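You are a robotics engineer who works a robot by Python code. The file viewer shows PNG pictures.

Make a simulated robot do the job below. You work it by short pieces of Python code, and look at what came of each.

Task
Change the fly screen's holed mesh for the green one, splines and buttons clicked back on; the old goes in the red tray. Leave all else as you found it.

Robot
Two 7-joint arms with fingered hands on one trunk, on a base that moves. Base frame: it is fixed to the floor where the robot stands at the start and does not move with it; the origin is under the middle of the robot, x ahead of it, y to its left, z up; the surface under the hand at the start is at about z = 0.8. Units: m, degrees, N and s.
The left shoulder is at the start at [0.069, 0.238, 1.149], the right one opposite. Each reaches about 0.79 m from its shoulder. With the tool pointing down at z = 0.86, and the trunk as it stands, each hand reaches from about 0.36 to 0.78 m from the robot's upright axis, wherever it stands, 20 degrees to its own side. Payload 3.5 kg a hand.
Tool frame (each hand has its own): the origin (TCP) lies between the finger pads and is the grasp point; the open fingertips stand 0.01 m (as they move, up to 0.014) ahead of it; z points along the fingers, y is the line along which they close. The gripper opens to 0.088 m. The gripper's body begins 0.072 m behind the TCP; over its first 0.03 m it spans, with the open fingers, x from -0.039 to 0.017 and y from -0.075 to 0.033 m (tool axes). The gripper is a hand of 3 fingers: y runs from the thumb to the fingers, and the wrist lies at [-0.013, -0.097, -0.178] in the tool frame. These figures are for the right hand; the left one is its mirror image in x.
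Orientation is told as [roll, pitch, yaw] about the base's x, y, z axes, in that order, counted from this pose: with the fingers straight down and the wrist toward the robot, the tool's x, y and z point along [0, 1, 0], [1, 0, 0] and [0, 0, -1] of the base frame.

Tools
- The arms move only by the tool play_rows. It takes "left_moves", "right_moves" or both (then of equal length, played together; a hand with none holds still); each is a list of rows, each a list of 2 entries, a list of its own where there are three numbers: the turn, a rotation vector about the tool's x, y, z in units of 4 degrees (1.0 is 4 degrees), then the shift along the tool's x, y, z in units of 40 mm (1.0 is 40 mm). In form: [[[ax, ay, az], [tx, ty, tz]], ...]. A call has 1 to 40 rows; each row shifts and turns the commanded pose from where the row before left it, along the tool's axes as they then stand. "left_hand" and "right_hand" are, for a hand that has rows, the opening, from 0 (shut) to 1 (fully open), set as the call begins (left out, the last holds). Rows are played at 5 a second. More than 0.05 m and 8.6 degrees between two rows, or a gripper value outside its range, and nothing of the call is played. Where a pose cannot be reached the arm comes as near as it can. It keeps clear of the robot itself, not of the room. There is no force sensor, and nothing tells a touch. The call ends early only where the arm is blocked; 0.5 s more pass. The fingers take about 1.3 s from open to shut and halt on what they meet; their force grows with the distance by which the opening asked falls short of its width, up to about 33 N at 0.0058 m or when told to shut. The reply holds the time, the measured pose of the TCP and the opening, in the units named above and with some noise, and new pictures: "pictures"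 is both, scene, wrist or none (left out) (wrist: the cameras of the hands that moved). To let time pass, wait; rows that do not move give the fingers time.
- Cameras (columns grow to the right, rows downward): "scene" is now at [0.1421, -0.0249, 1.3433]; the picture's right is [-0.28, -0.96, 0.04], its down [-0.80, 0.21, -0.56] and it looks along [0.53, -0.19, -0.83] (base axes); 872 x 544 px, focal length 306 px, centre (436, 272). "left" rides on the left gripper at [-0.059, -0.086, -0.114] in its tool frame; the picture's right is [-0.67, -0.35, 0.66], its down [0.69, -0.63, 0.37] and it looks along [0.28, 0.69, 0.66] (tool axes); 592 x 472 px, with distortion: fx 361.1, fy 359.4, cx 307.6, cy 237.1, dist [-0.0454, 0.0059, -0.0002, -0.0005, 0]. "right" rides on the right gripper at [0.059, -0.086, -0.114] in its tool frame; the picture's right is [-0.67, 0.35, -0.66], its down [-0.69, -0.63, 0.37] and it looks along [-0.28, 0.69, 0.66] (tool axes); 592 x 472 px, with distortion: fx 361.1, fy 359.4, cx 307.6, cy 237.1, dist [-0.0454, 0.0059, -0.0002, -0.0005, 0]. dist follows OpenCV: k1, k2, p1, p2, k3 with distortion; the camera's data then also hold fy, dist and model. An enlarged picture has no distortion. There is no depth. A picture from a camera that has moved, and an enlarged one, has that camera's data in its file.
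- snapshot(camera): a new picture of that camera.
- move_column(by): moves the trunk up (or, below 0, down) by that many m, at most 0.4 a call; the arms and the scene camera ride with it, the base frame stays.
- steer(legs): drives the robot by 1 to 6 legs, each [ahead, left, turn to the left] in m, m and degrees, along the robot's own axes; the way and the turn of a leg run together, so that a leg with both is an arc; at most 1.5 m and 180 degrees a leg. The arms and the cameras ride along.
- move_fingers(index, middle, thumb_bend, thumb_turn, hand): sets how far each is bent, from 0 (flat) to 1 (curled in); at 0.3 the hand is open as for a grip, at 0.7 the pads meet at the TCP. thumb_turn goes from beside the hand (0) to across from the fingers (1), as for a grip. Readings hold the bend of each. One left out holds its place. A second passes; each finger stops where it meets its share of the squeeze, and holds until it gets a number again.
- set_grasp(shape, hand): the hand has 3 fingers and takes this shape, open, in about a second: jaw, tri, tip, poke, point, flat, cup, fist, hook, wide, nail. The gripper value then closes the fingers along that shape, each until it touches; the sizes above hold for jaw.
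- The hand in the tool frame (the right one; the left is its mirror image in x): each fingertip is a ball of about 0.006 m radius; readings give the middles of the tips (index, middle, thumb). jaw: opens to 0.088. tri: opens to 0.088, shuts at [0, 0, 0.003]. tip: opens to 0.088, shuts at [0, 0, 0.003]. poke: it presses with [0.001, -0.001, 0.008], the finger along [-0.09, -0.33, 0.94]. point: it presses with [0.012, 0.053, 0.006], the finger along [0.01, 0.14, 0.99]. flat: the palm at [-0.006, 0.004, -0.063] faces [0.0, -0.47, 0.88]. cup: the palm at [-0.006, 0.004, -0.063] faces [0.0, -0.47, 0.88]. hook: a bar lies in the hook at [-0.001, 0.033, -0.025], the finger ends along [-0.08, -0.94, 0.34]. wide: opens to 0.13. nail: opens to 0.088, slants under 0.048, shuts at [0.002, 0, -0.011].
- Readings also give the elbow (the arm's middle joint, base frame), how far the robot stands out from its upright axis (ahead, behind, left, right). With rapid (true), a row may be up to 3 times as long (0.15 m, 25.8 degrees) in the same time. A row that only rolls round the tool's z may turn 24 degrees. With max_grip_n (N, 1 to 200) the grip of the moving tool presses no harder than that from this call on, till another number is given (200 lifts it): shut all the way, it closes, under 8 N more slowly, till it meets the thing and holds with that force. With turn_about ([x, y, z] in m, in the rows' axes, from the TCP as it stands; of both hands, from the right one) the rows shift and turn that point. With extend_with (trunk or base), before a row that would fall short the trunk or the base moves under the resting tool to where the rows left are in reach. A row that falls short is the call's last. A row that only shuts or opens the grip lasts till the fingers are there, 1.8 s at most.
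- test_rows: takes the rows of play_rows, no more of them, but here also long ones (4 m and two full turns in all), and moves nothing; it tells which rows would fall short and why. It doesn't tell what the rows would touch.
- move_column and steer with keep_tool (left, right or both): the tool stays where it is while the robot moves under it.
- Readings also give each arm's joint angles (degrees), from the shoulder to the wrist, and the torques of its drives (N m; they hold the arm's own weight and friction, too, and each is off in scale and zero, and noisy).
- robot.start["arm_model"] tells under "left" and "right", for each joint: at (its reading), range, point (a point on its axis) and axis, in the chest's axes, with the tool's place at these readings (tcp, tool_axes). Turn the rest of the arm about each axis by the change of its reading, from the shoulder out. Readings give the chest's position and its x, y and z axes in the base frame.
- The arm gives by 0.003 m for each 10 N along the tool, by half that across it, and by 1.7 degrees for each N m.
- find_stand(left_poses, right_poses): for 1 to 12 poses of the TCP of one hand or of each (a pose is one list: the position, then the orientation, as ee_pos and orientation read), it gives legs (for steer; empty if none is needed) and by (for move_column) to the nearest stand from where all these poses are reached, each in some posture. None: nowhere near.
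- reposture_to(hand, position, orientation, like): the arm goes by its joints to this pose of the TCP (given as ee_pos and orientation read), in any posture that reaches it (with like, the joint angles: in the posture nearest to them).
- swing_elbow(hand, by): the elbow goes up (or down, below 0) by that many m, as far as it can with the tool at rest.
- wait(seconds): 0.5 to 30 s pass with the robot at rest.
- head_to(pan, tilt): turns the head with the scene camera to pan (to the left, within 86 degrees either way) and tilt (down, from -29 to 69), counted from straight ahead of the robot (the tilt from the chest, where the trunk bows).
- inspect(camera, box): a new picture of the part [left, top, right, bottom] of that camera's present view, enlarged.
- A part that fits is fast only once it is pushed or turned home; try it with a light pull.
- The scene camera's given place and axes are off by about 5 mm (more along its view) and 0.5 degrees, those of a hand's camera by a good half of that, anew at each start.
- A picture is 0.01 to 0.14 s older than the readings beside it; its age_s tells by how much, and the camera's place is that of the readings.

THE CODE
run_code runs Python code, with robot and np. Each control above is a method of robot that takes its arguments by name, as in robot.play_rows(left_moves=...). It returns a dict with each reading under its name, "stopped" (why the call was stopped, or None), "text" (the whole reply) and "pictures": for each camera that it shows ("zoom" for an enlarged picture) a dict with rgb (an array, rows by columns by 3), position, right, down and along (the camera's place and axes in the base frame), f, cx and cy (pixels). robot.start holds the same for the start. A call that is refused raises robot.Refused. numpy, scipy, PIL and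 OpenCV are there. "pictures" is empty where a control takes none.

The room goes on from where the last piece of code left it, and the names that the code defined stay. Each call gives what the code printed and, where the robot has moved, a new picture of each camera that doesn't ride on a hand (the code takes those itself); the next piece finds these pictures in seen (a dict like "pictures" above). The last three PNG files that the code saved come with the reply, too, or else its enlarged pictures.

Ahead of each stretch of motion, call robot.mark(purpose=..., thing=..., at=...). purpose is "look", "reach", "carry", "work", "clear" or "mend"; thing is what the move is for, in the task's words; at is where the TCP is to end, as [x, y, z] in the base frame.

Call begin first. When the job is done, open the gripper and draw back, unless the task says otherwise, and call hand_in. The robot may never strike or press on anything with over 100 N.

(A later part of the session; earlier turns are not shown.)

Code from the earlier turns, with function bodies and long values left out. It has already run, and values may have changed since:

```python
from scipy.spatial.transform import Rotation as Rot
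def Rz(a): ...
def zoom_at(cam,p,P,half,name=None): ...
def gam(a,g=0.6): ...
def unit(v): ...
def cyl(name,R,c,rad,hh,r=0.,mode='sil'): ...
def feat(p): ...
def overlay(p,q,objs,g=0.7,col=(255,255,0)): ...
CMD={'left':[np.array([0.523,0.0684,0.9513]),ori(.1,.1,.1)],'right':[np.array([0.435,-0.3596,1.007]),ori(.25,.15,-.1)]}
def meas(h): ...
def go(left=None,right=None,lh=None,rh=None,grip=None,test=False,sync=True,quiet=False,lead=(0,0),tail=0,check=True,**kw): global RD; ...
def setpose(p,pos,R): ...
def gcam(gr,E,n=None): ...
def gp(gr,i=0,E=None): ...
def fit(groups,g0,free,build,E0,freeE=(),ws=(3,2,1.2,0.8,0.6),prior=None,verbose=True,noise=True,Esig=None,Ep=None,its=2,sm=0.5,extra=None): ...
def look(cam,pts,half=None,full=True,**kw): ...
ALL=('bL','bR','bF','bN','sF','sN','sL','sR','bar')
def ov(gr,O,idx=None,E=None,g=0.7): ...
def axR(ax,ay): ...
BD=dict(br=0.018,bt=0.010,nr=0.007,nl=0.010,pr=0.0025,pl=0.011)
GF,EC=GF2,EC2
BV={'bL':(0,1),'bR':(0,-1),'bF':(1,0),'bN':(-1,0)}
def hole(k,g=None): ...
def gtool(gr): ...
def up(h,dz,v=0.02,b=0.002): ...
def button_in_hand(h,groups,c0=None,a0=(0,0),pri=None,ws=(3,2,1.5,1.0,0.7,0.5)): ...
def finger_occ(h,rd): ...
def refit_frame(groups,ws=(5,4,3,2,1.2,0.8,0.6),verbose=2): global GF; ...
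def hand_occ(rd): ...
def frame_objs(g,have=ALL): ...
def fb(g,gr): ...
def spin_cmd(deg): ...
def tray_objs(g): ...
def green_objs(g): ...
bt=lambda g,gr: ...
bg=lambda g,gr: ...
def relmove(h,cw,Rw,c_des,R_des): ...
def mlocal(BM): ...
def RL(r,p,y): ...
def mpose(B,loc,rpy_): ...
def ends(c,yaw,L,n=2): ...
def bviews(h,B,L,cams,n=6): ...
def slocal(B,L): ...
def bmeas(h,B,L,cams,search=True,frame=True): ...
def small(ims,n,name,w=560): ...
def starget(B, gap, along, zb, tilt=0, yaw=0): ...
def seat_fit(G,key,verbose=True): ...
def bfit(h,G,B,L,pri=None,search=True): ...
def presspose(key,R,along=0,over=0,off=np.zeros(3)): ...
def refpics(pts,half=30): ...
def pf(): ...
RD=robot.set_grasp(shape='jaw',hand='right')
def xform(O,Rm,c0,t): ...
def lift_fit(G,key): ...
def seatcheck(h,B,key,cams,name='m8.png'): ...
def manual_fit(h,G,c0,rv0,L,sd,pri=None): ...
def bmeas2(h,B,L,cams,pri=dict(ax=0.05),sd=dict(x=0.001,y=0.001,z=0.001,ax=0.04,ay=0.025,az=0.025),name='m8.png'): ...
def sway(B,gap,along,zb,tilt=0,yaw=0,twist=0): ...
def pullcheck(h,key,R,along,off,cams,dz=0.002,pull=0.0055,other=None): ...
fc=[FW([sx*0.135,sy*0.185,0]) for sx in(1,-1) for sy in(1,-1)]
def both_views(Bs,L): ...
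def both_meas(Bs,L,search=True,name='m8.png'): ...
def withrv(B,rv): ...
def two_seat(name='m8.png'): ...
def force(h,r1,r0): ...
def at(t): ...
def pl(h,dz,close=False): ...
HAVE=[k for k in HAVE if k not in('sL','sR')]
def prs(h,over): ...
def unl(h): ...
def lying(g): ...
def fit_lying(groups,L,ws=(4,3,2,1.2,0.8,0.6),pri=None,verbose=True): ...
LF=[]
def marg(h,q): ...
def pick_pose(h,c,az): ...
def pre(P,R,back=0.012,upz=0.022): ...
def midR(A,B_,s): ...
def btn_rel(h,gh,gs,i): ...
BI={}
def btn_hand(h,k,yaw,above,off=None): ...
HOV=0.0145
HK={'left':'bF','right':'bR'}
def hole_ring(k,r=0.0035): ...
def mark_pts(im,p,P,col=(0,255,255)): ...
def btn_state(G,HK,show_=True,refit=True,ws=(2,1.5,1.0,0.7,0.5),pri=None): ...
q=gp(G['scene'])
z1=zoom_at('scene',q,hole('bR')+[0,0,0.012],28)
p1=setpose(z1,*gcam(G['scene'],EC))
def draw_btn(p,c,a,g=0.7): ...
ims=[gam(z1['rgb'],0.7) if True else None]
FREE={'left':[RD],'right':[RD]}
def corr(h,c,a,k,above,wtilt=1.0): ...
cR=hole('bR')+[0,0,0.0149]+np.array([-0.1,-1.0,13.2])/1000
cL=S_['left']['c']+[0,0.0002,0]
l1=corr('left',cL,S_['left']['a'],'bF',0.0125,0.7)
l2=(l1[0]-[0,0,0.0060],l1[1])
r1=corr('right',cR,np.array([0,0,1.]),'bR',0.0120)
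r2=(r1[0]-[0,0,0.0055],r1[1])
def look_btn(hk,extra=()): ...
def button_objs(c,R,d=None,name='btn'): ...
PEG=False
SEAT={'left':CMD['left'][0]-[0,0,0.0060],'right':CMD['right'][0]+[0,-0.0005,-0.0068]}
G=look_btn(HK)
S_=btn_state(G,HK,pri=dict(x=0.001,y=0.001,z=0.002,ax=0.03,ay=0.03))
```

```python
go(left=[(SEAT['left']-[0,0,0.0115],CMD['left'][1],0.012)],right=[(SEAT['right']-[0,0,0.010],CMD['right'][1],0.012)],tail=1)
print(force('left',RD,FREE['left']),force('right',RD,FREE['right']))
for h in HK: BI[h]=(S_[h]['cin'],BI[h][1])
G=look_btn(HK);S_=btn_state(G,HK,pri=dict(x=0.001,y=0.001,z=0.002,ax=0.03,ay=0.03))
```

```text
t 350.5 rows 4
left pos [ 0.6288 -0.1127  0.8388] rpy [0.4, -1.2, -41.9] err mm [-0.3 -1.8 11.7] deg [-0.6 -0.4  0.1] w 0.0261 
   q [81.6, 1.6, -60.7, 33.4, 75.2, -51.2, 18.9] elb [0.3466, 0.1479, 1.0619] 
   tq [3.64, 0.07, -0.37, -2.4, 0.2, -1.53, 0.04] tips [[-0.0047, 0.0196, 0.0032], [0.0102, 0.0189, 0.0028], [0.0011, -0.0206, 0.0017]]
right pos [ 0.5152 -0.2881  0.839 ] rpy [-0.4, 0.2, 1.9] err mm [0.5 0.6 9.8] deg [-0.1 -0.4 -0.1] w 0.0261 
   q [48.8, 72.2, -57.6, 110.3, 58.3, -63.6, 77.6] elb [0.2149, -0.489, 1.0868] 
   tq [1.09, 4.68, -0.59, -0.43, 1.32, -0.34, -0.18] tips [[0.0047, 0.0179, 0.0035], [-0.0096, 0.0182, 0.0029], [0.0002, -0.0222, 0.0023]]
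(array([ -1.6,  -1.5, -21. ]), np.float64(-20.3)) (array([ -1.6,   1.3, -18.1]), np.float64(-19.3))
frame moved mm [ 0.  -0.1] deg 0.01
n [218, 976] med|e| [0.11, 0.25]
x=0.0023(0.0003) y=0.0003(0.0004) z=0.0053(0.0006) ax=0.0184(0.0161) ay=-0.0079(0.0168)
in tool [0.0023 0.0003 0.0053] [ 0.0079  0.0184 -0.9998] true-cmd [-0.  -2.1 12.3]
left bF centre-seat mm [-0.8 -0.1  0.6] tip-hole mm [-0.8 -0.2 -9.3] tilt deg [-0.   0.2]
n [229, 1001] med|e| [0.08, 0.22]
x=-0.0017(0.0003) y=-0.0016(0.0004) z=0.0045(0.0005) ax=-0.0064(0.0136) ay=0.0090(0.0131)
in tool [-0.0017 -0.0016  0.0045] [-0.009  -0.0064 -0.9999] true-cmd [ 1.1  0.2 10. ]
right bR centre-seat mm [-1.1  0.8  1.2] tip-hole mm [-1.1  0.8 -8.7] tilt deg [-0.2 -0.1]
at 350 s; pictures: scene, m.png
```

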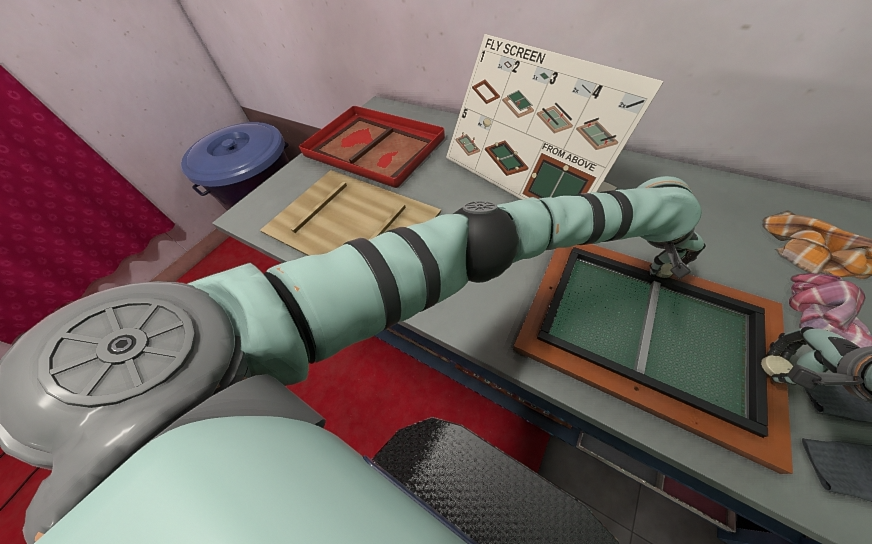

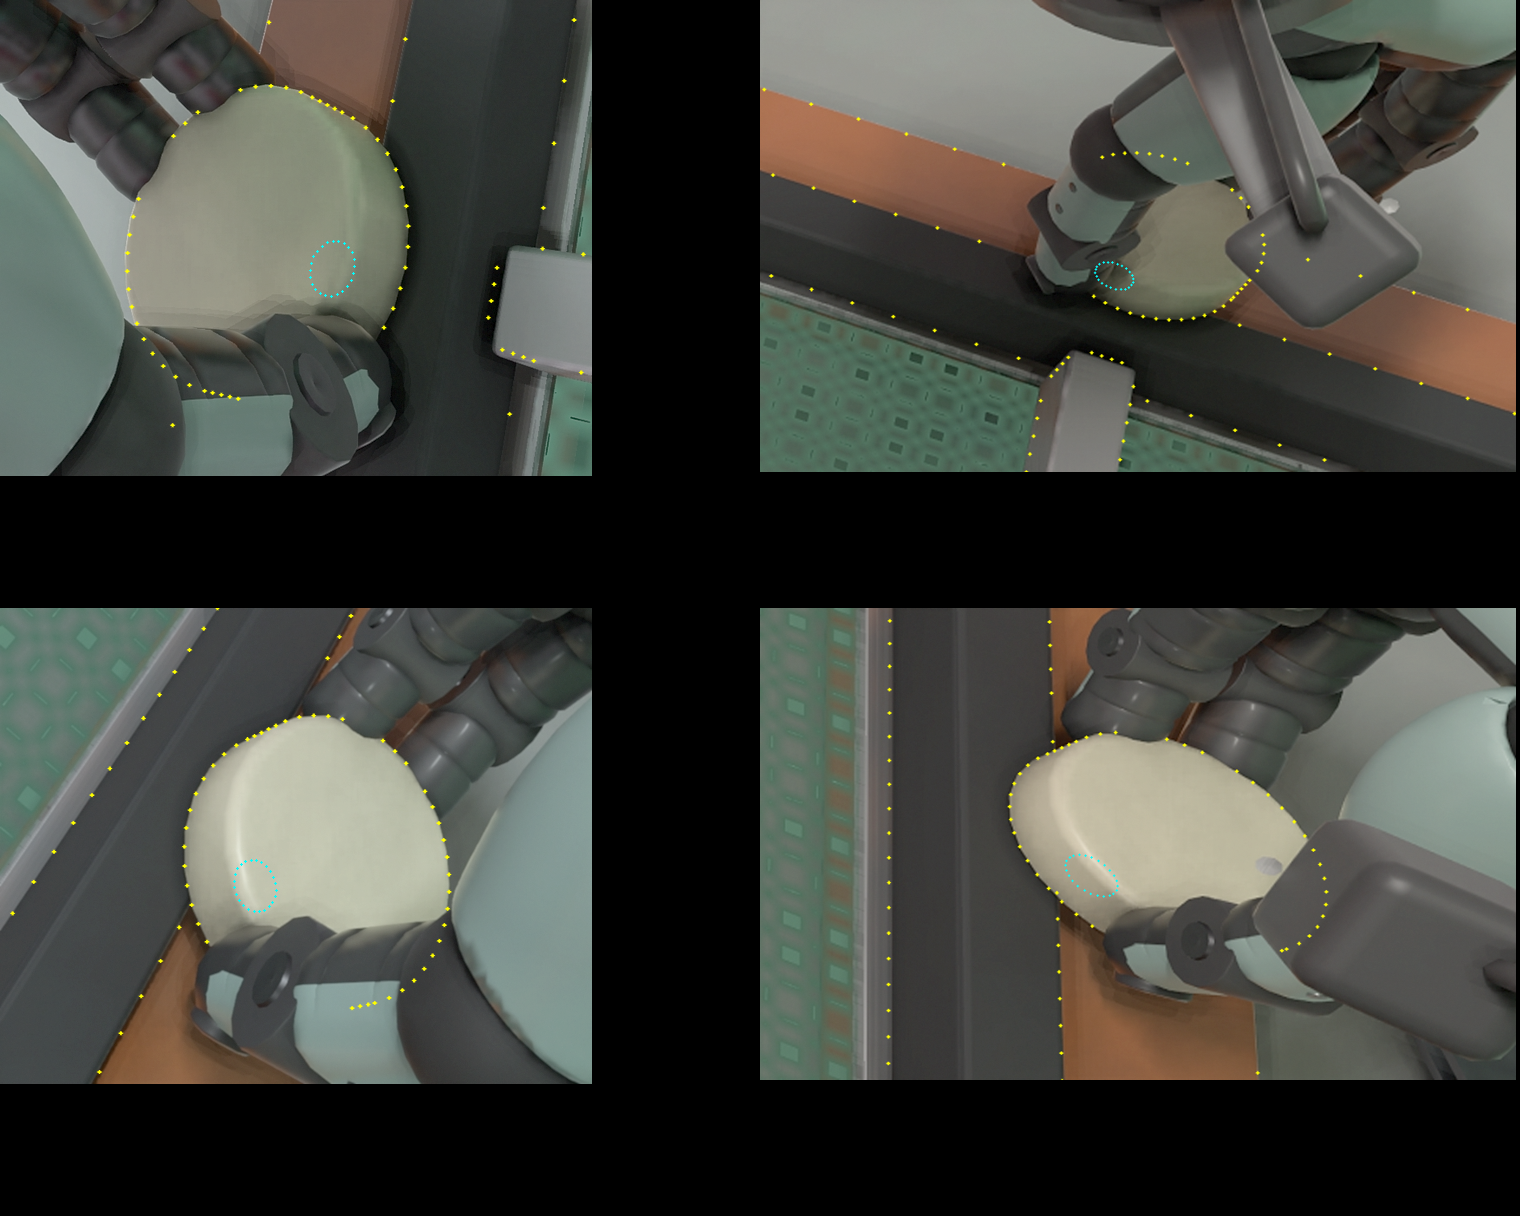

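```python
def btn_height(G,HK,keys=None,ws=(2,1.2,0.8,0.5),pz=False):
    out={}
    for k in (keys or HK.values()):
        grs=list(G.values()) if isinstance(G,dict) else G
        def b(g,gr): return frame_objs(GF,[q for q in gr.get('have',ALL) if q!=k])+button_objs(hole(k)+[0,0,0.0149+g['dz']],np.eye(3))+finger_occ('left',gr['rd'])+finger_occ('right',gr['rd'])
        g,_=fit(grs,dict(dz=0.0003),['dz'],b,EC,ws=ws,prior=dict(dz=0.003),verbose=False)
        out[k]=g['dz'];print(k,'height over seat mm %.2f'%(g['dz']*1000))
    return out
btn_height(G,HK)
robot.mark(purpose='work',thing='light pull on the far and right buttons',at=[float(v) for v in SEAT['left']+[0,0,0.0012]])
go(left=[(SEAT['left']+[0,0,0.0012],CMD['left'][1],0.015)],right=[(SEAT['right']+[0,0,0.0012],CMD['right'][1],0.015)],tail=1)
print(force('left',RD,FREE['left']),force('right',RD,FREE['right']))
G=look_btn(HK);S_=btn_state(G,HK,pri=dict(x=0.001,y=0.001,z=0.002,ax=0.03,ay=0.03));btn_height(G,HK)
```

```text
bF height over seat mm -0.29
bR height over seat mm -0.19
t 351.8 rows 6
left pos [ 0.6308 -0.112   0.8411] rpy [0.4, -0.8, -41.9] err mm [ 1.7 -1.1  1.3] deg [-0.3 -0.1  0.1] w 0.0235 
   q [81.3, 3.4, -61.1, 37.7, 74.2, -53.0, 22.3] elb [0.3492, 0.1536, 1.0599] 
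   tq [16.41, 3.88, 4.32, 0.32, -0.47, 0.59, 0.22] tips [[-0.0057, 0.0186, 0.0033], [0.0093, 0.0179, 0.0038], [0.0006, -0.021, 0.0011]]
right pos [ 0.5145 -0.2882  0.8402] rpy [-0.3, 0.6, 2.1] err mm [-0.2  0.5 -0.2] deg [ 0.  -0.   0.1] w 0.0255 
   q [50.2, 73.6, -58.8, 111.9, 59.1, -64.1, 78.8] elb [0.216, -0.493, 1.0925] 
   tq [9.16, 9.19, 7.66, 1.03, -0.19, -0.11, 0.0] tips [[0.0054, 0.0189, 0.0028], [-0.0096, 0.0182, 0.0029], [0.0002, -0.0222, 0.0023]]
(array([ 3.8, -1.3,  0.2]), np.float64(2.6)) (array([-2.2, -0.8,  3.8]), np.float64(1.7))
frame moved mm [-0.7  0.6] deg -0.1
n [200, 993] med|e| [0.13, 0.25]
x=0.0017(0.0002) y=-0.0004(0.0005) z=0.0073(0.0006) ax=0.0144(0.0174) ay=-0.0028(0.0165)
in tool [ 0.0017 -0.0004  0.0073] [ 0.0028  0.0144 -0.9999] true-cmd [ 1.3 -1.7  0.4]
left bF centre-seat mm [ 0.3 -0.1 -0.6] tip-hole mm [  0.4  -0.  -10.5] tilt deg [-0.2 -0.1]
n [223, 1001] med|e| [0.08, 0.25]
x=-0.0014(0.0003) y=-0.0018(0.0004) z=0.0058(0.0005) ax=-0.0091(0.0153) ay=0.0092(0.0133)
in tool [-0.0014 -0.0018  0.0058] [-0.0092 -0.0091 -0.9999] true-cmd [ 0.4  0.4 -0.1]
right bR centre-seat mm [-1.   0.7  1. ] tip-hole mm [-1.1  0.8 -8.9] tilt deg [ 0.1 -0.2]
bF height over seat mm -0.32
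bR height over seat mm -0.28
at 352 s; pictures: scene, m.png
```

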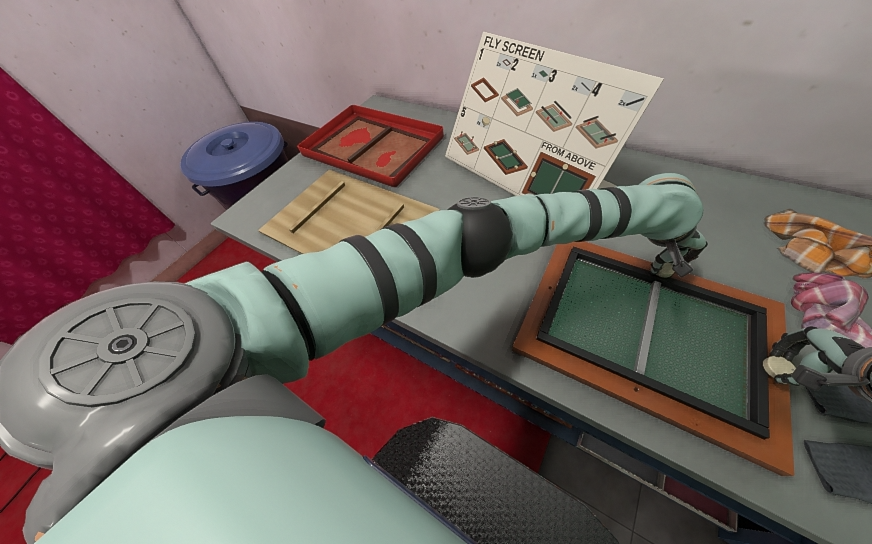

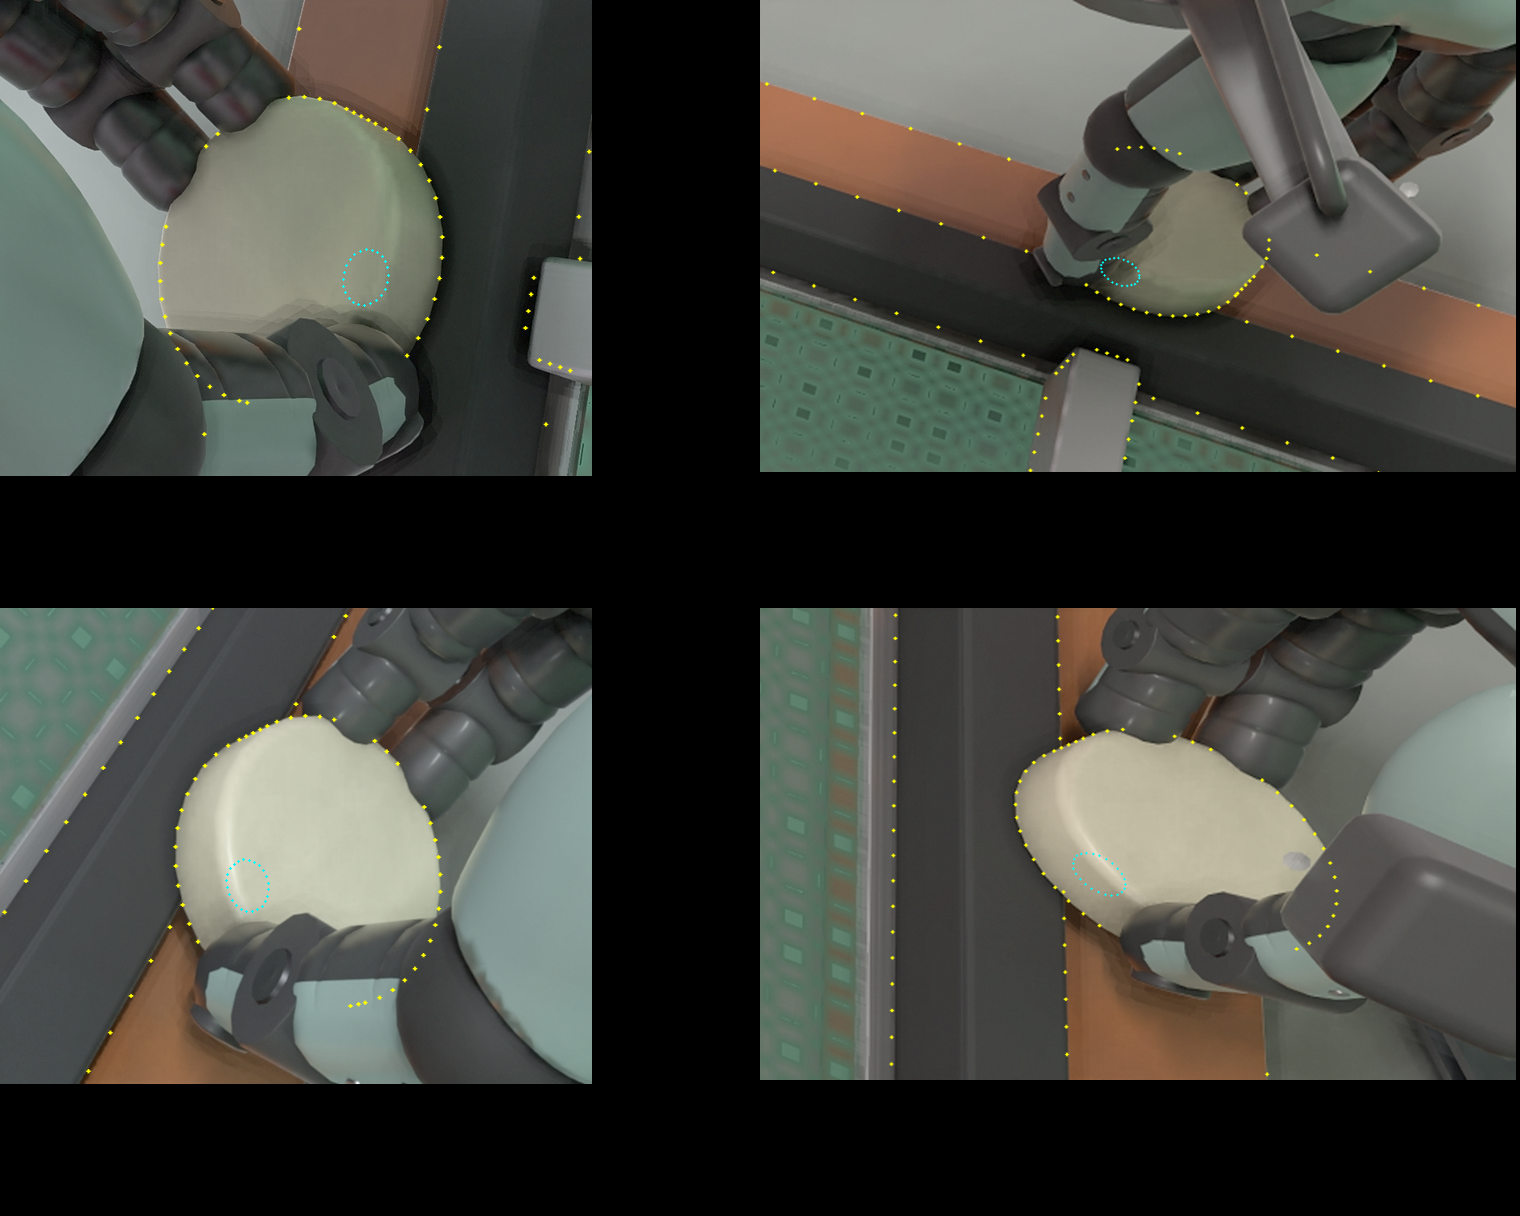

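```python
go(left=[(SEAT['left']+[0,0,0.0025],CMD['left'][1],0.01)],right=[(SEAT['right']+[0,0,0.0025],CMD['right'][1],0.01)],tail=1)
print(force('left',RD,FREE['left']),force('right',RD,FREE['right']))
G=look_btn(HK);S_=btn_state(G,HK,pri=dict(x=0.001,y=0.001,z=0.002,ax=0.03,ay=0.03));btn_height(G,HK)
for k,g in G.items(): print(k,np.round(g['n'][:3]*1000,2),np.round(np.degrees(g['n'][3:]),2))
```

```text
t 352.5 rows 2
left pos [ 0.6304 -0.1131  0.8416] rpy [0.4, -0.8, -41.9] err mm [ 1.3 -2.2  0.5] deg [-0.3 -0.1  0.1] w 0.0234 
   q [81.3, 3.6, -61.0, 38.0, 74.1, -53.2, 22.5] elb [0.3515, 0.1566, 1.0586] 
   tq [17.63, 3.04, 5.26, 0.2, -0.04, 0.73, 0.18] tips [[-0.0057, 0.0186, 0.0033], [0.0092, 0.0178, 0.0039], [0.0006, -0.021, 0.0011]]
right pos [ 0.5149 -0.2876  0.8421] rpy [-0.4, 0.6, 2.1] err mm [0.2 1.1 0.4] deg [-0.1 -0.   0.1] w 0.0255 
   q [50.4, 73.6, -58.8, 112.0, 59.4, -64.3, 78.8] elb [0.2151, -0.4924, 1.0941] 
   tq [9.62, 8.94, 7.71, 0.87, -0.08, 0.19, -0.02] tips [[0.0054, 0.0189, 0.0028], [-0.0096, 0.0182, 0.0029], [0.0002, -0.0222, 0.0023]]
(array([ 1.4, -1.1,  3.1]), np.float64(4.5)) (array([-1.7,  0.4,  3.5]), np.float64(2.1))
frame moved mm [0.4 0.6] deg 0.06
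n [200, 960] med|e| [0.1, 0.28]
x=0.0019(0.0003) y=-0.0003(0.0005) z=0.0075(0.0006) ax=0.0135(0.0189) ay=-0.0068(0.0180)
in tool [ 0.0019 -0.0003  0.0075] [ 0.0068  0.0135 -0.9999] true-cmd [ 0.4 -1.2  0.7]
left bF centre-seat mm [-0.8 -0.3  0.7] tip-hole mm [-0.8 -0.3 -9.2] tilt deg [-0.   0.1]
n [226, 967] med|e| [0.09, 0.25]
x=-0.0016(0.0003) y=-0.0016(0.0004) z=0.0060(0.0005) ax=-0.0107(0.0147) ay=0.0040(0.0130)
in tool [-0.0016 -0.0016  0.006 ] [-0.004  -0.0107 -0.9999] true-cmd [ 0.4  1.5 -0.4]
right bR centre-seat mm [-1.4  1.   1.8] tip-hole mm [-1.4  1.  -8.1] tilt deg [0.  0.2]
bF height over seat mm -0.33
bR height over seat mm -0.05
scene [ 0.23 -0.4  -0.83] [ 0.23  0.05 -0.01]
left [-0.32 -0.28  0.22] [ 0.01  0.03 -0.05]
right [-0.34  1.15 -0.7 ] [0.03 0.03 0.  ]
at 352 s; pictures: scene, m.png
```

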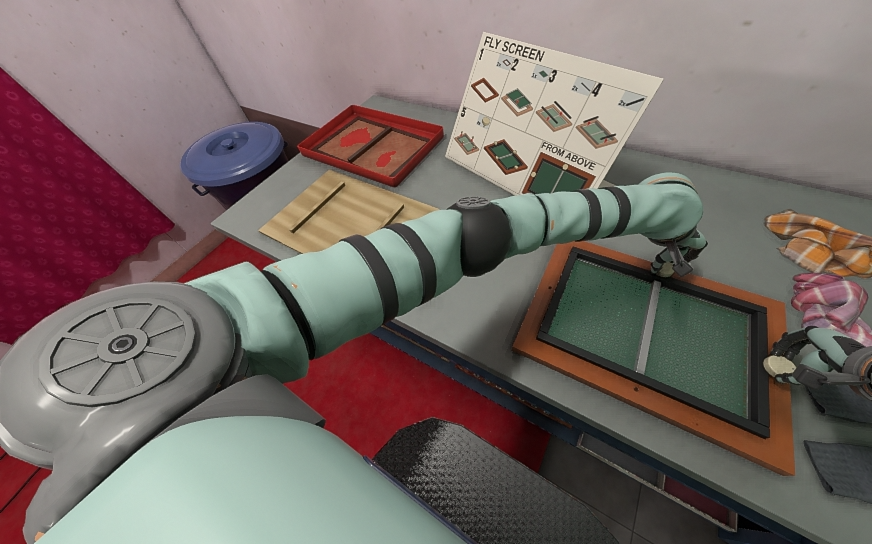

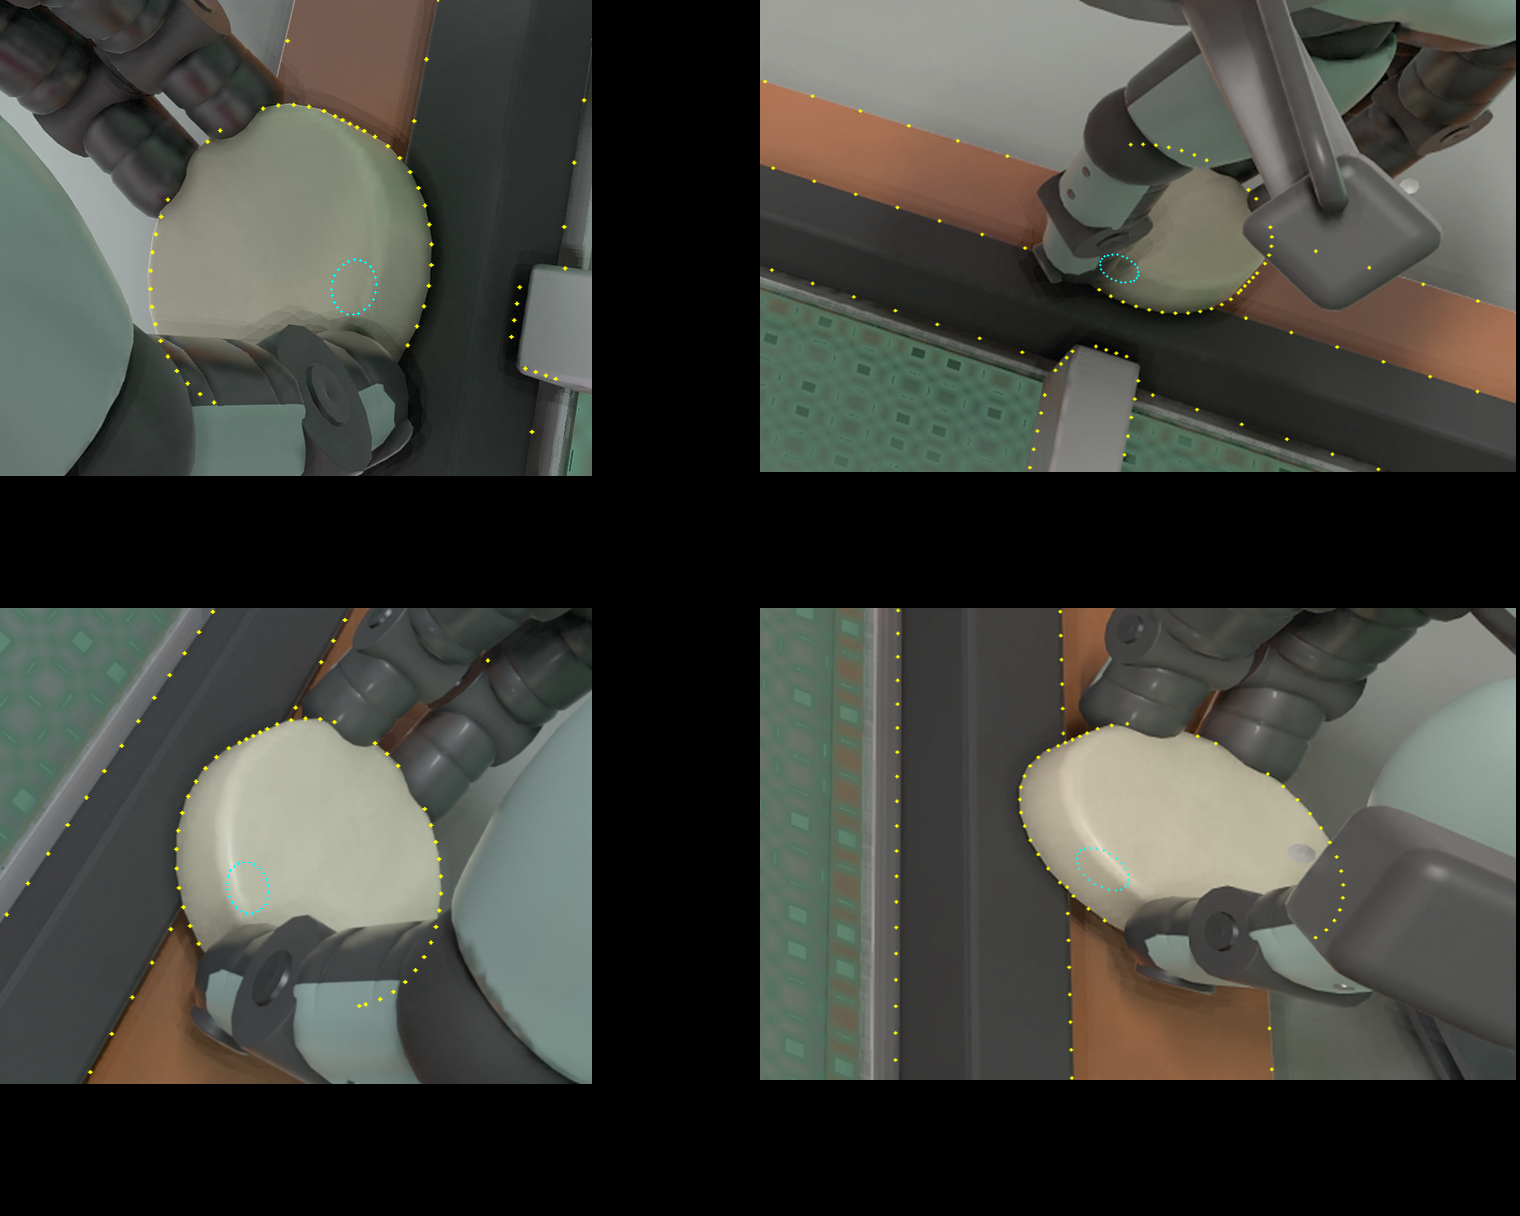

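```python
robot.mark(purpose='clear',thing='the far and right buttons',at=[float(v) for v in SEAT['left']+[0,0,0.04]])
go(left=[(SEAT['left']-[0,0,0.0005],CMD['left'][1],0.012)],right=[(SEAT['right']-[0,0,0.0005],CMD['right'][1],0.012)],quiet=True)
HAVE+=['bF','bR']
PL_,RL_=pick_pose('left',LF[1]['c'],LF[1]['az'])
oL=np.array([0.0002,-0.0010,-0.0015]);dRL=Rot.from_rotvec(np.radians([-0.5,0,0.4])).as_matrix()
pp=pre(PL_,RL_)-oL
wl=[up('left',0.04,0.08,0.02),(np.array([0.545,0.10,0.905]),midR(CMD['left'][1],RL_,0.55),0.22,0.06),(pp+[0.005,-0.02,0.035],midR(CMD['left'][1],RL_,0.94),0.22,0.03),(pp,dRL.T@RL_,0.1)]
wr=[up('right',0.045,0.08,0.025),(np.array([0.47,-0.32,0.96]),CMD['right'][1],0.14)]
robot.mark(purpose='reach',thing='the button for the near hole',at=[float(v) for v in PL_])
go(left=wl,right=wr,lead=(3,3),lh=0.64,rh=0.64)
gs=look('scene',[LF[1]['c']]+[hole(k) for k in BV]+list(fc),half=50,have=HAVE[:])
gl=look('left',[LF[1]['c']],have=HAVE[:])
refit_frame([gs],ws=(3,2,1.2,0.8,0.6))
btn_height([gs],None,['bF','bR'])
PEG=True
oL,dRL,im=btn_rel('left',gl,gs,1)
small(im+ov(gs,fb(GF,gs),[3,4]),2,'m.png',w=640)
```

```text
t 359.1 rows 18
left pos [0.4813 0.2844 0.8503] rpy [-51.7, -0.3, -30.0] err mm [ 0.3 -1.4 -1.2] deg [-0.6 -0.3 -0.1] w 0.0571 
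   q [31.1, 59.9, -28.5, 75.5, 148.1, -75.9, -1.6] elb [0.19, 0.4851, 1.0098] 
   tq [8.68, 10.01, 6.12, 0.72, 0.36, 0.2, 0.13] tips [[-0.0055, 0.0338, 0.0038], [0.01, 0.0335, 0.0043], [0.0001, -0.0347, 0.0031]]
right pos [ 0.4712 -0.3197  0.9613] rpy [-0.4, 0.7, 2.0] err mm [1.2 0.3 1.3] deg [-0.1  0.1  0. ] w 0.0555 
   q [55.5, 94.3, -52.3, 125.9, 79.7, -65.9, 74.8] elb [0.1609, -0.5208, 1.1891] 
   tq [6.56, 7.82, 6.47, -1.13, -0.08, -0.01, -0.01] tips [[0.0049, 0.035, 0.0038], [-0.0108, 0.0341, 0.0037], [-0.0005, -0.0354, 0.0032]]
n [1473] med|e| [0.2]
cx=0.5072(0.0006) cy=-0.1170(0.0009) yaw=0.0410(0.0018)
scene [ 0.    0.   -0.27] [0.02 0.02 0.  ]
frame moved mm [-0.1 -1.3] deg -0.15
bF height over seat mm -0.23
bR height over seat mm -0.10
n [1725, 632] med|e| [0.21, 0.18]
x=0.4748(0.0002) y=0.2727(0.0001) z=0.8159(0.0002) az=1.0613(0.0104)
left btn [0.4748 0.2727 0.8159] 60.80670832572139 true-cmd [ 0.6 -0.6 -2.4] [-0.5 -0.3 -0. ]
at 359 s; pictures: scene, m.png
```

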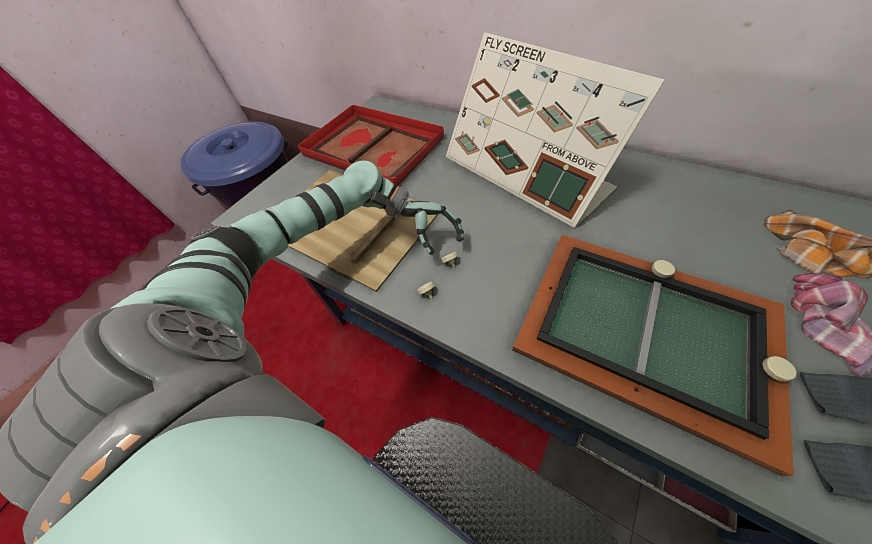

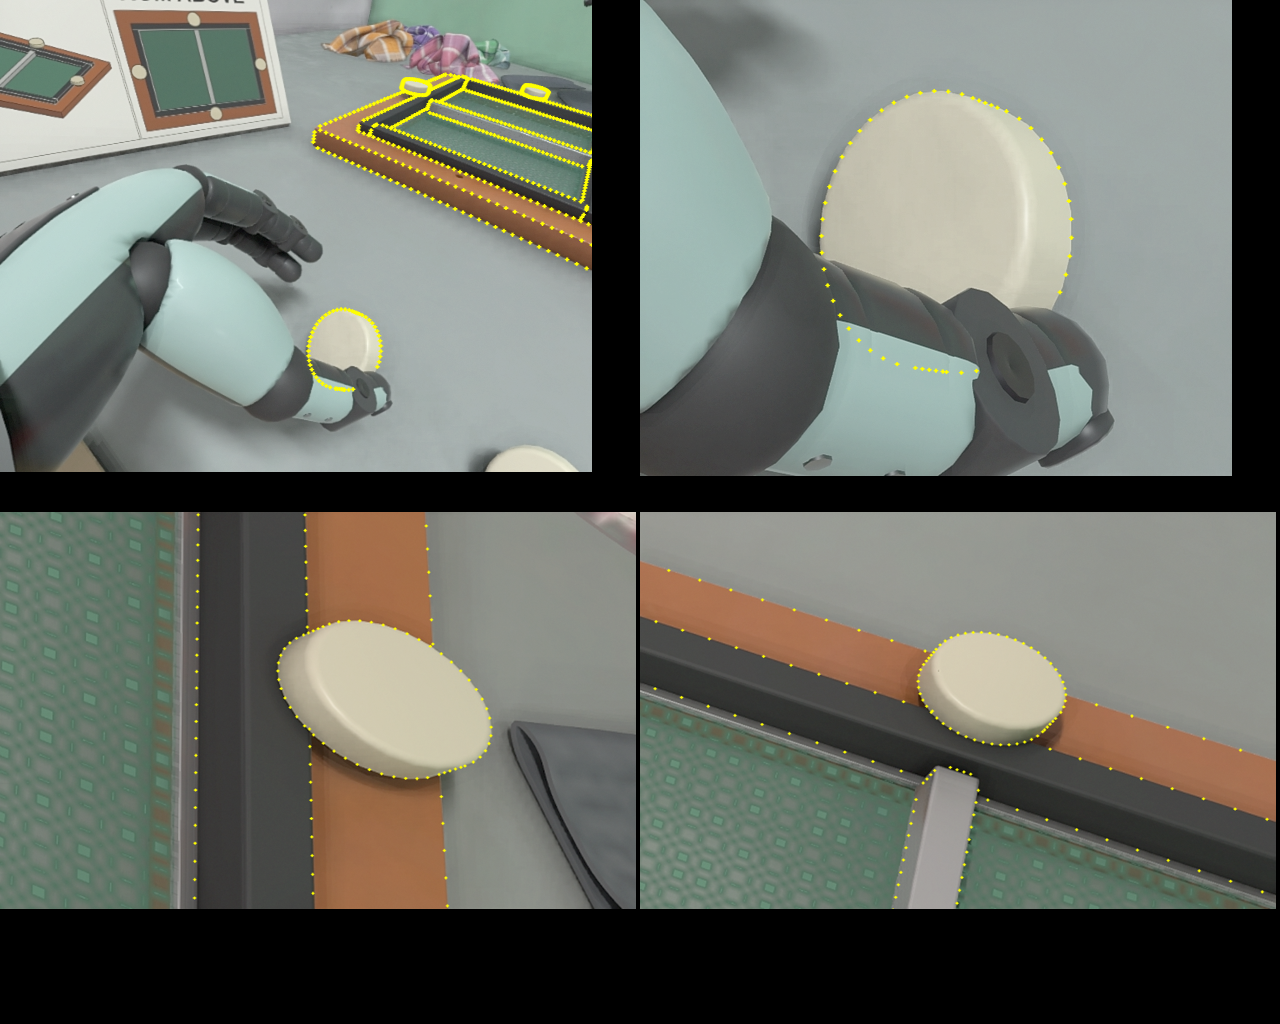

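```python
PL_,RL_=pick_pose('left',LF[1]['c'],LF[1]['az'])
cl=(PL_-oL-[0.0003,-0.0006,0.0002],dRL.T@RL_)
go(left=[(cl[0],cl[1],0.04)],quiet=True)
go(left=[],lh=0,grip=20)
gl=look('left',[LF[1]['c']],have=HAVE[:]);gs=look('scene',[LF[1]['c']]+list(fc),half=50,have=HAVE[:])
cin,ain,c,a,O=button_in_hand('left',[gl,gs],np.array([0.001,0,0.0058]));BI['left']=(cin,ain)
small(ov(gl,O,[1])+ov(gs,O,[1]),2,'m.png',w=640)
```

```text
t 362.2 rows 1
left pos [0.4761 0.2766 0.8207] rpy [-51.8, -0.2, -29.2] err mm [ 0.2 -0.7 -1.8] deg [-0.6 -0.4 -0. ] w 0.0274 
   q [29.3, 57.0, -28.8, 74.6, 145.5, -73.3, -4.1] elb [0.1834, 0.4752, 0.9931] 
   tq [8.78, 9.74, 5.78, 0.27, 0.44, 0.15, 0.15] tips [[-0.0042, 0.0171, 0.0032], [0.0095, 0.0175, 0.0027], [-0.0002, -0.0246, 0.0022]]
n [600, 1276] med|e| [0.21, 0.25]
x=0.0011(0.0002) y=-0.0022(0.0003) z=0.0065(0.0002) ax=-0.0125(0.0104) ay=-0.0214(0.0097)
in tool [ 0.0011 -0.0022  0.0065] [ 0.0214 -0.0125 -0.9997] true-cmd [ 1.4 -1.1 -2. ]
at 362 s; pictures: scene, m.png
```

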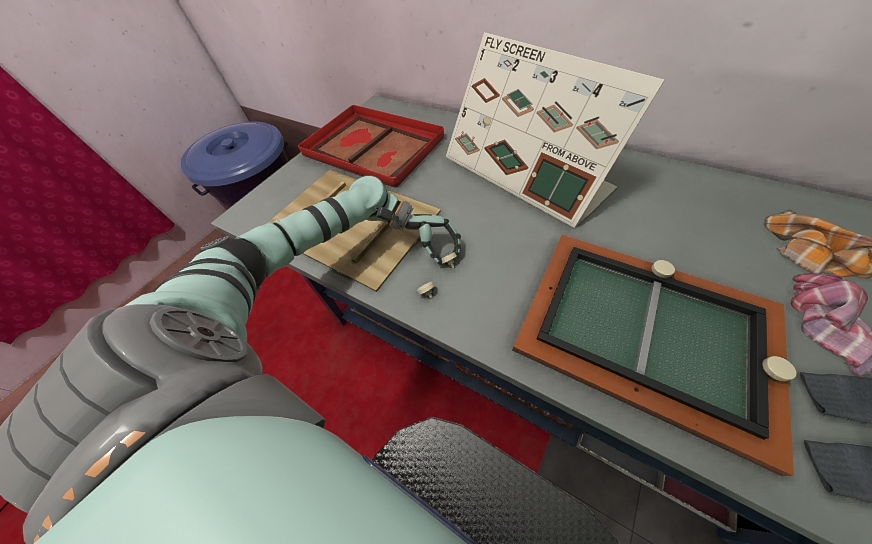

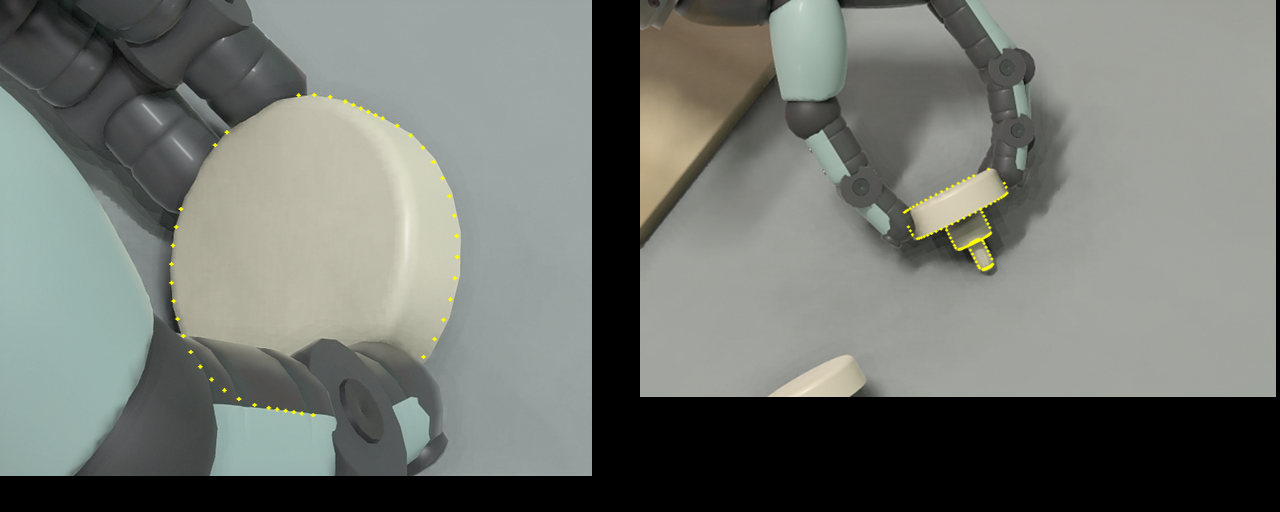

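```python
BI['left']=(cin,unit(ain*[0.5,0.5,1]))
hl=btn_hand('left','bN',-87,HOV,np.array([0.0004,-0.0016,-0.0005]))
wl=[up('left',0.04,0.07,0.02),(np.array([0.42,0.06,0.90]),midR(CMD['left'][1],hl[1],0.7),0.2,0.06),(hl[0]+[0,0.0,0.035],hl[1],0.2,0.022),(hl[0],hl[1],0.05)]
robot.mark(purpose='carry',thing='the button to the near hole',at=[float(v) for v in hl[0]])
go(left=wl)
FREE['left']=[RD]
HK={'left':'bN'};PEG=False
G=look_btn(HK);S_=btn_state(G,HK,show_=False,pri=dict(x=0.0012,y=0.0012,z=0.0012,ax=0.02,ay=0.02))
def show_btn(G,S_,h,k):
    global PEG
    s=S_[h];PEG=True;xx=unit(np.cross([0,1.,0],s['a']));O=frame_objs(GF,HAVE)+button_objs(s['c'],np.column_stack([xx,np.cross(s['a'],xx),s['a']]));PEG=False
    ims=[]
    for gr,i in((G[h],1),(G['scene'],1)): ims+=[gam(gr['pics'][i]['rgb'],0.7),mark_pts(ov(gr,O,[i])[0],gp(gr,i),hole_ring(k))]
    small(ims,2,'m.png',w=800)
show_btn(G,S_,'left','bN')
```

```text
t 366.9 rows 18
left pos [ 0.3827 -0.1232  0.8569] rpy [0.8, -0.1, -87.0] err mm [ 1.  -0.5  1.9] deg [-0.4 -0.2 -0. ] w 0.0235 
   q [66.1, 18.7, -64.2, 98.4, 80.9, -72.0, 18.0] elb [0.3362, 0.2551, 1.0052] 
   tq [11.3, 1.54, 6.67, 0.61, 0.1, 0.25, 0.15] tips [[-0.0053, 0.0169, 0.0031], [0.0093, 0.0159, 0.0023], [-0.0007, -0.0232, 0.0017]]
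frame moved mm [-0.3 -0.1] deg -0.02
n [299, 885] med|e| [0.21, 0.29]
x=-0.0001(0.0002) y=-0.0013(0.0003) z=0.0070(0.0006) ax=-0.0117(0.0166) ay=-0.0028(0.0152)
in tool [-0.0001 -0.0013  0.007 ] [ 0.0028 -0.0117 -0.9999] true-cmd [ 1.  -1.1  0.8]
left bN centre-seat mm [-0.3 -0.4 15.4] tip-hole mm [-0.  -0.7  5.5] tilt deg [-0.6  0.8]
at 367 s; pictures: scene, m.png
```

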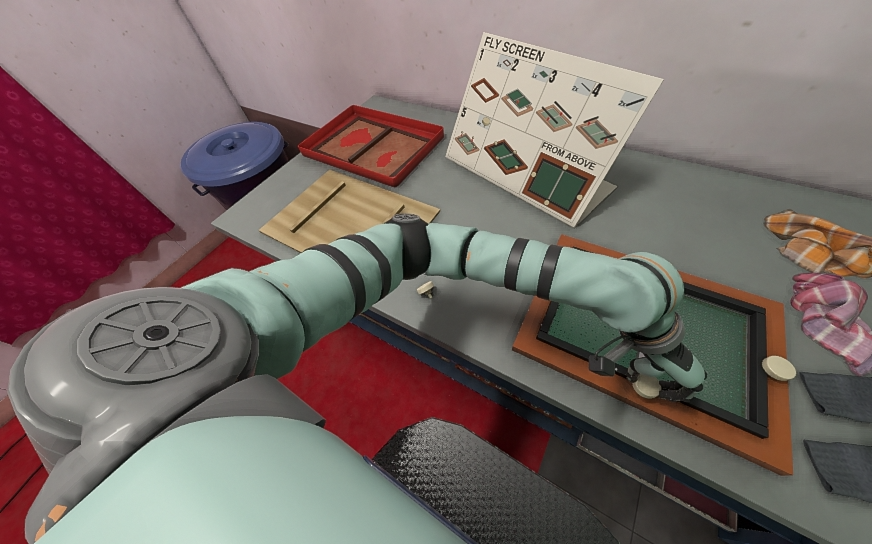

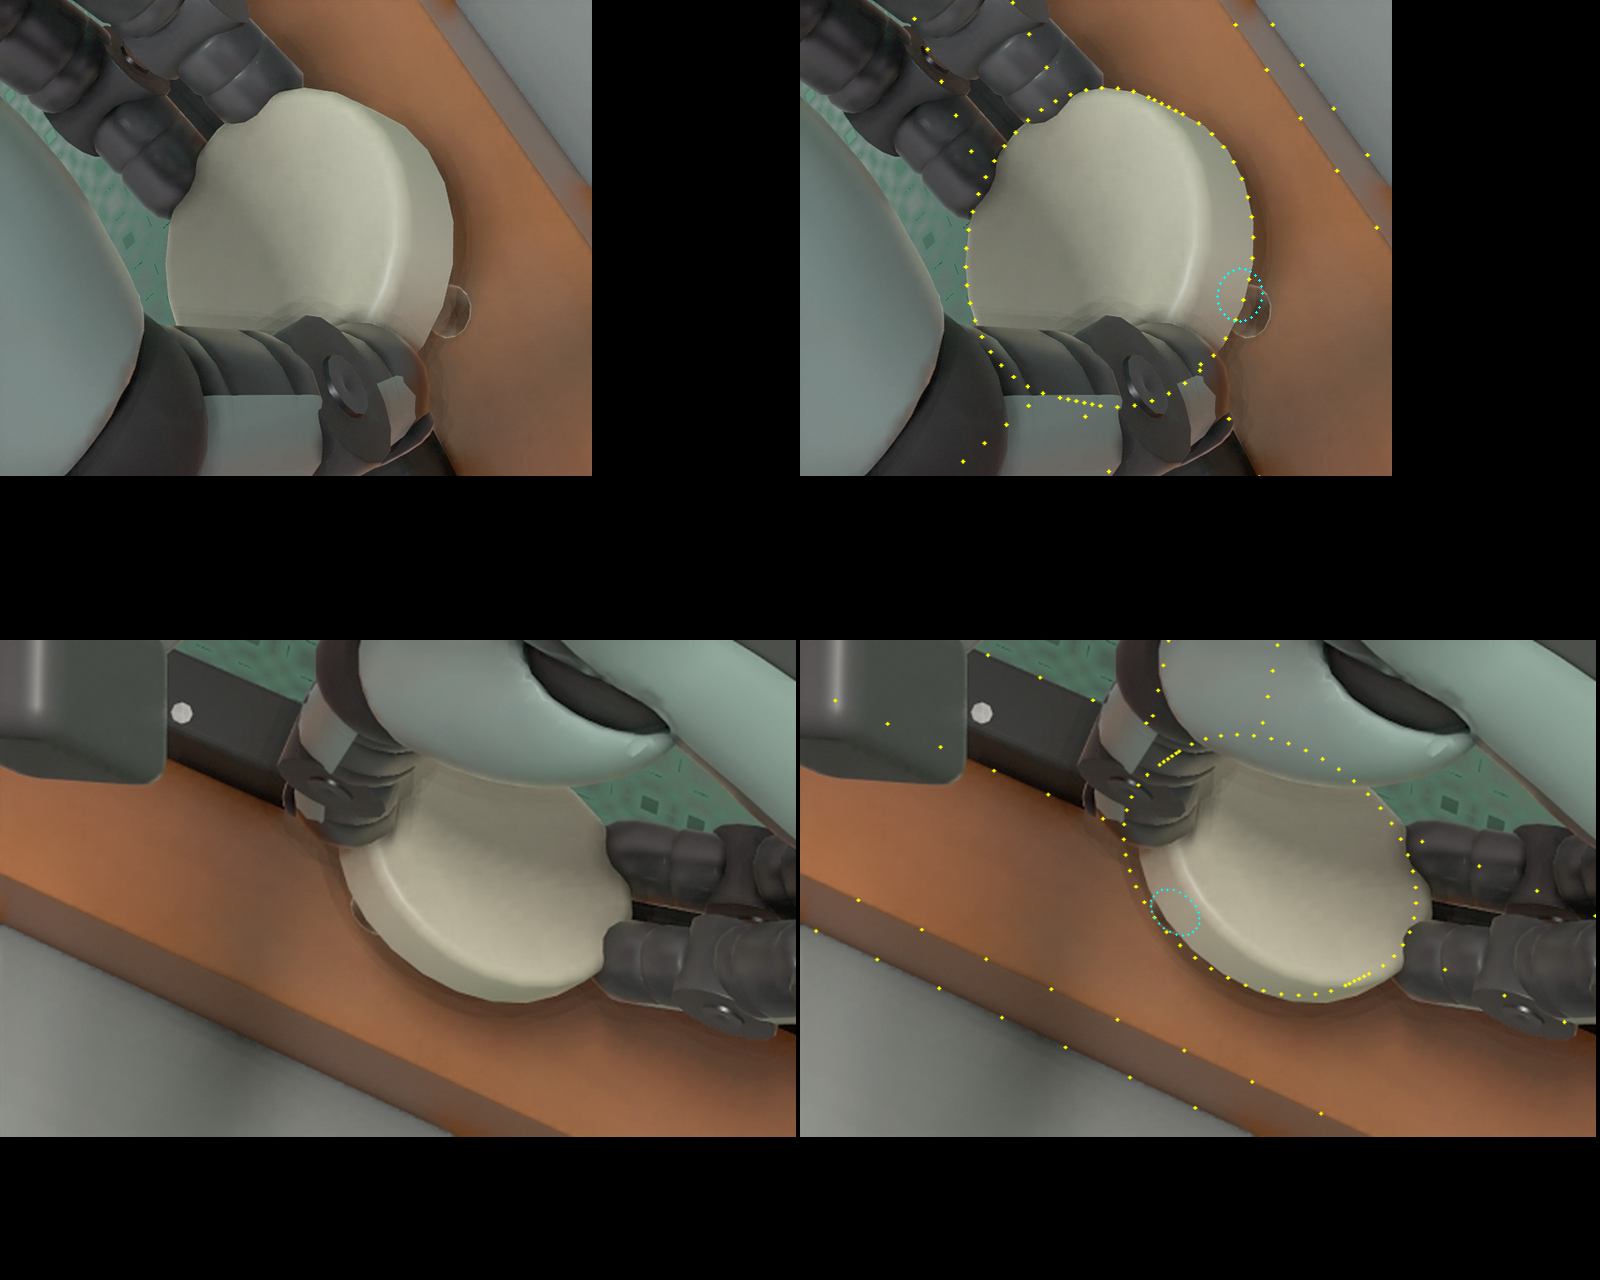

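```python
def hole_obj(k): return [cyl('hole',np.eye(3),hole(k)+[0,0,0.00006],0.0035,0.00005,0.)]
def btn_world(G,h,k,c0,dn=(0,0,0),ws=(3,2,1.5,1,0.7,0.5),asig=0.015):
    G[h]['n'][:3]+=np.array(dn)
    Fl=np.eye(3);cin,ain=BI[h];a0=CMD[h][1]@ain
    g0=dict(x=c0[0],y=c0[1],z=c0[2],ax=-a0[1],ay=a0[0])
    pose=lambda g:(np.array([g['x'],g['y'],g['z']]),axR(g['ax'],g['ay']))
    def b(g,gr): return frame_objs(GF,gr.get('have',ALL))+hole_obj(k)+button_objs(*pose(g))+finger_occ(h,gr['rd'])+(hand_occ(gr['rd']) if gr['cam']!=h else [])
    g,_=fit(list(G.values()),g0,['x','y','z','ax','ay'],b,EC,ws=ws,prior=dict(x=0.003,y=0.003,z=0.001,ax=asig,ay=asig),verbose=2)
    c,Rb=pose(g);a=Rb[:,2];p,R=gtool(G[h]);tip=c-a*0.0248
    print(h,k,'centre-seat mm',np.round((c-hole(k)-[0,0,0.0149])*1000,1),'tip-hole mm',np.round((tip-hole(k))*1000,1),'tilt',np.round(np.degrees(a[:2]),1),'in tool',R.T@(c-p),'true-cmd',np.round((p-CMD[h][0])*1000,1))
    return {h:dict(c=c,a=a,tip=tip,cin=R.T@(c-p),ain=R.T@a)}
S_=btn_world(G,'left','bN',S_['left']['c']+[0,-0.002,0],dn=(0,-0.002,0),ws=(1.5,1,0.7,0.5))
show_btn(G,S_,'left','bN')
```

```text
n [806, 389] med|e| [0.23, 0.21]
x=0.3825(0.0002) y=-0.1244(0.0003) z=0.8493(0.0005) ax=-0.0033(0.0137) ay=-0.0038(0.0123)
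scene [-0.13  0.24 -0.07] [ 0.02  0.03 -0.03]
left [ 0.27 -2.7  -0.01] [-0.02  0.05  0.03]
left bN centre-seat mm [-0.4 -2.3 15.7] tip-hole mm [-0.3 -2.3  5.8] tilt [-0.2  0.2] in tool [-0.0002 -0.0016  0.0067] true-cmd [ 1.  -3.3  0.9]
at 367 s; pictures: m.png
```

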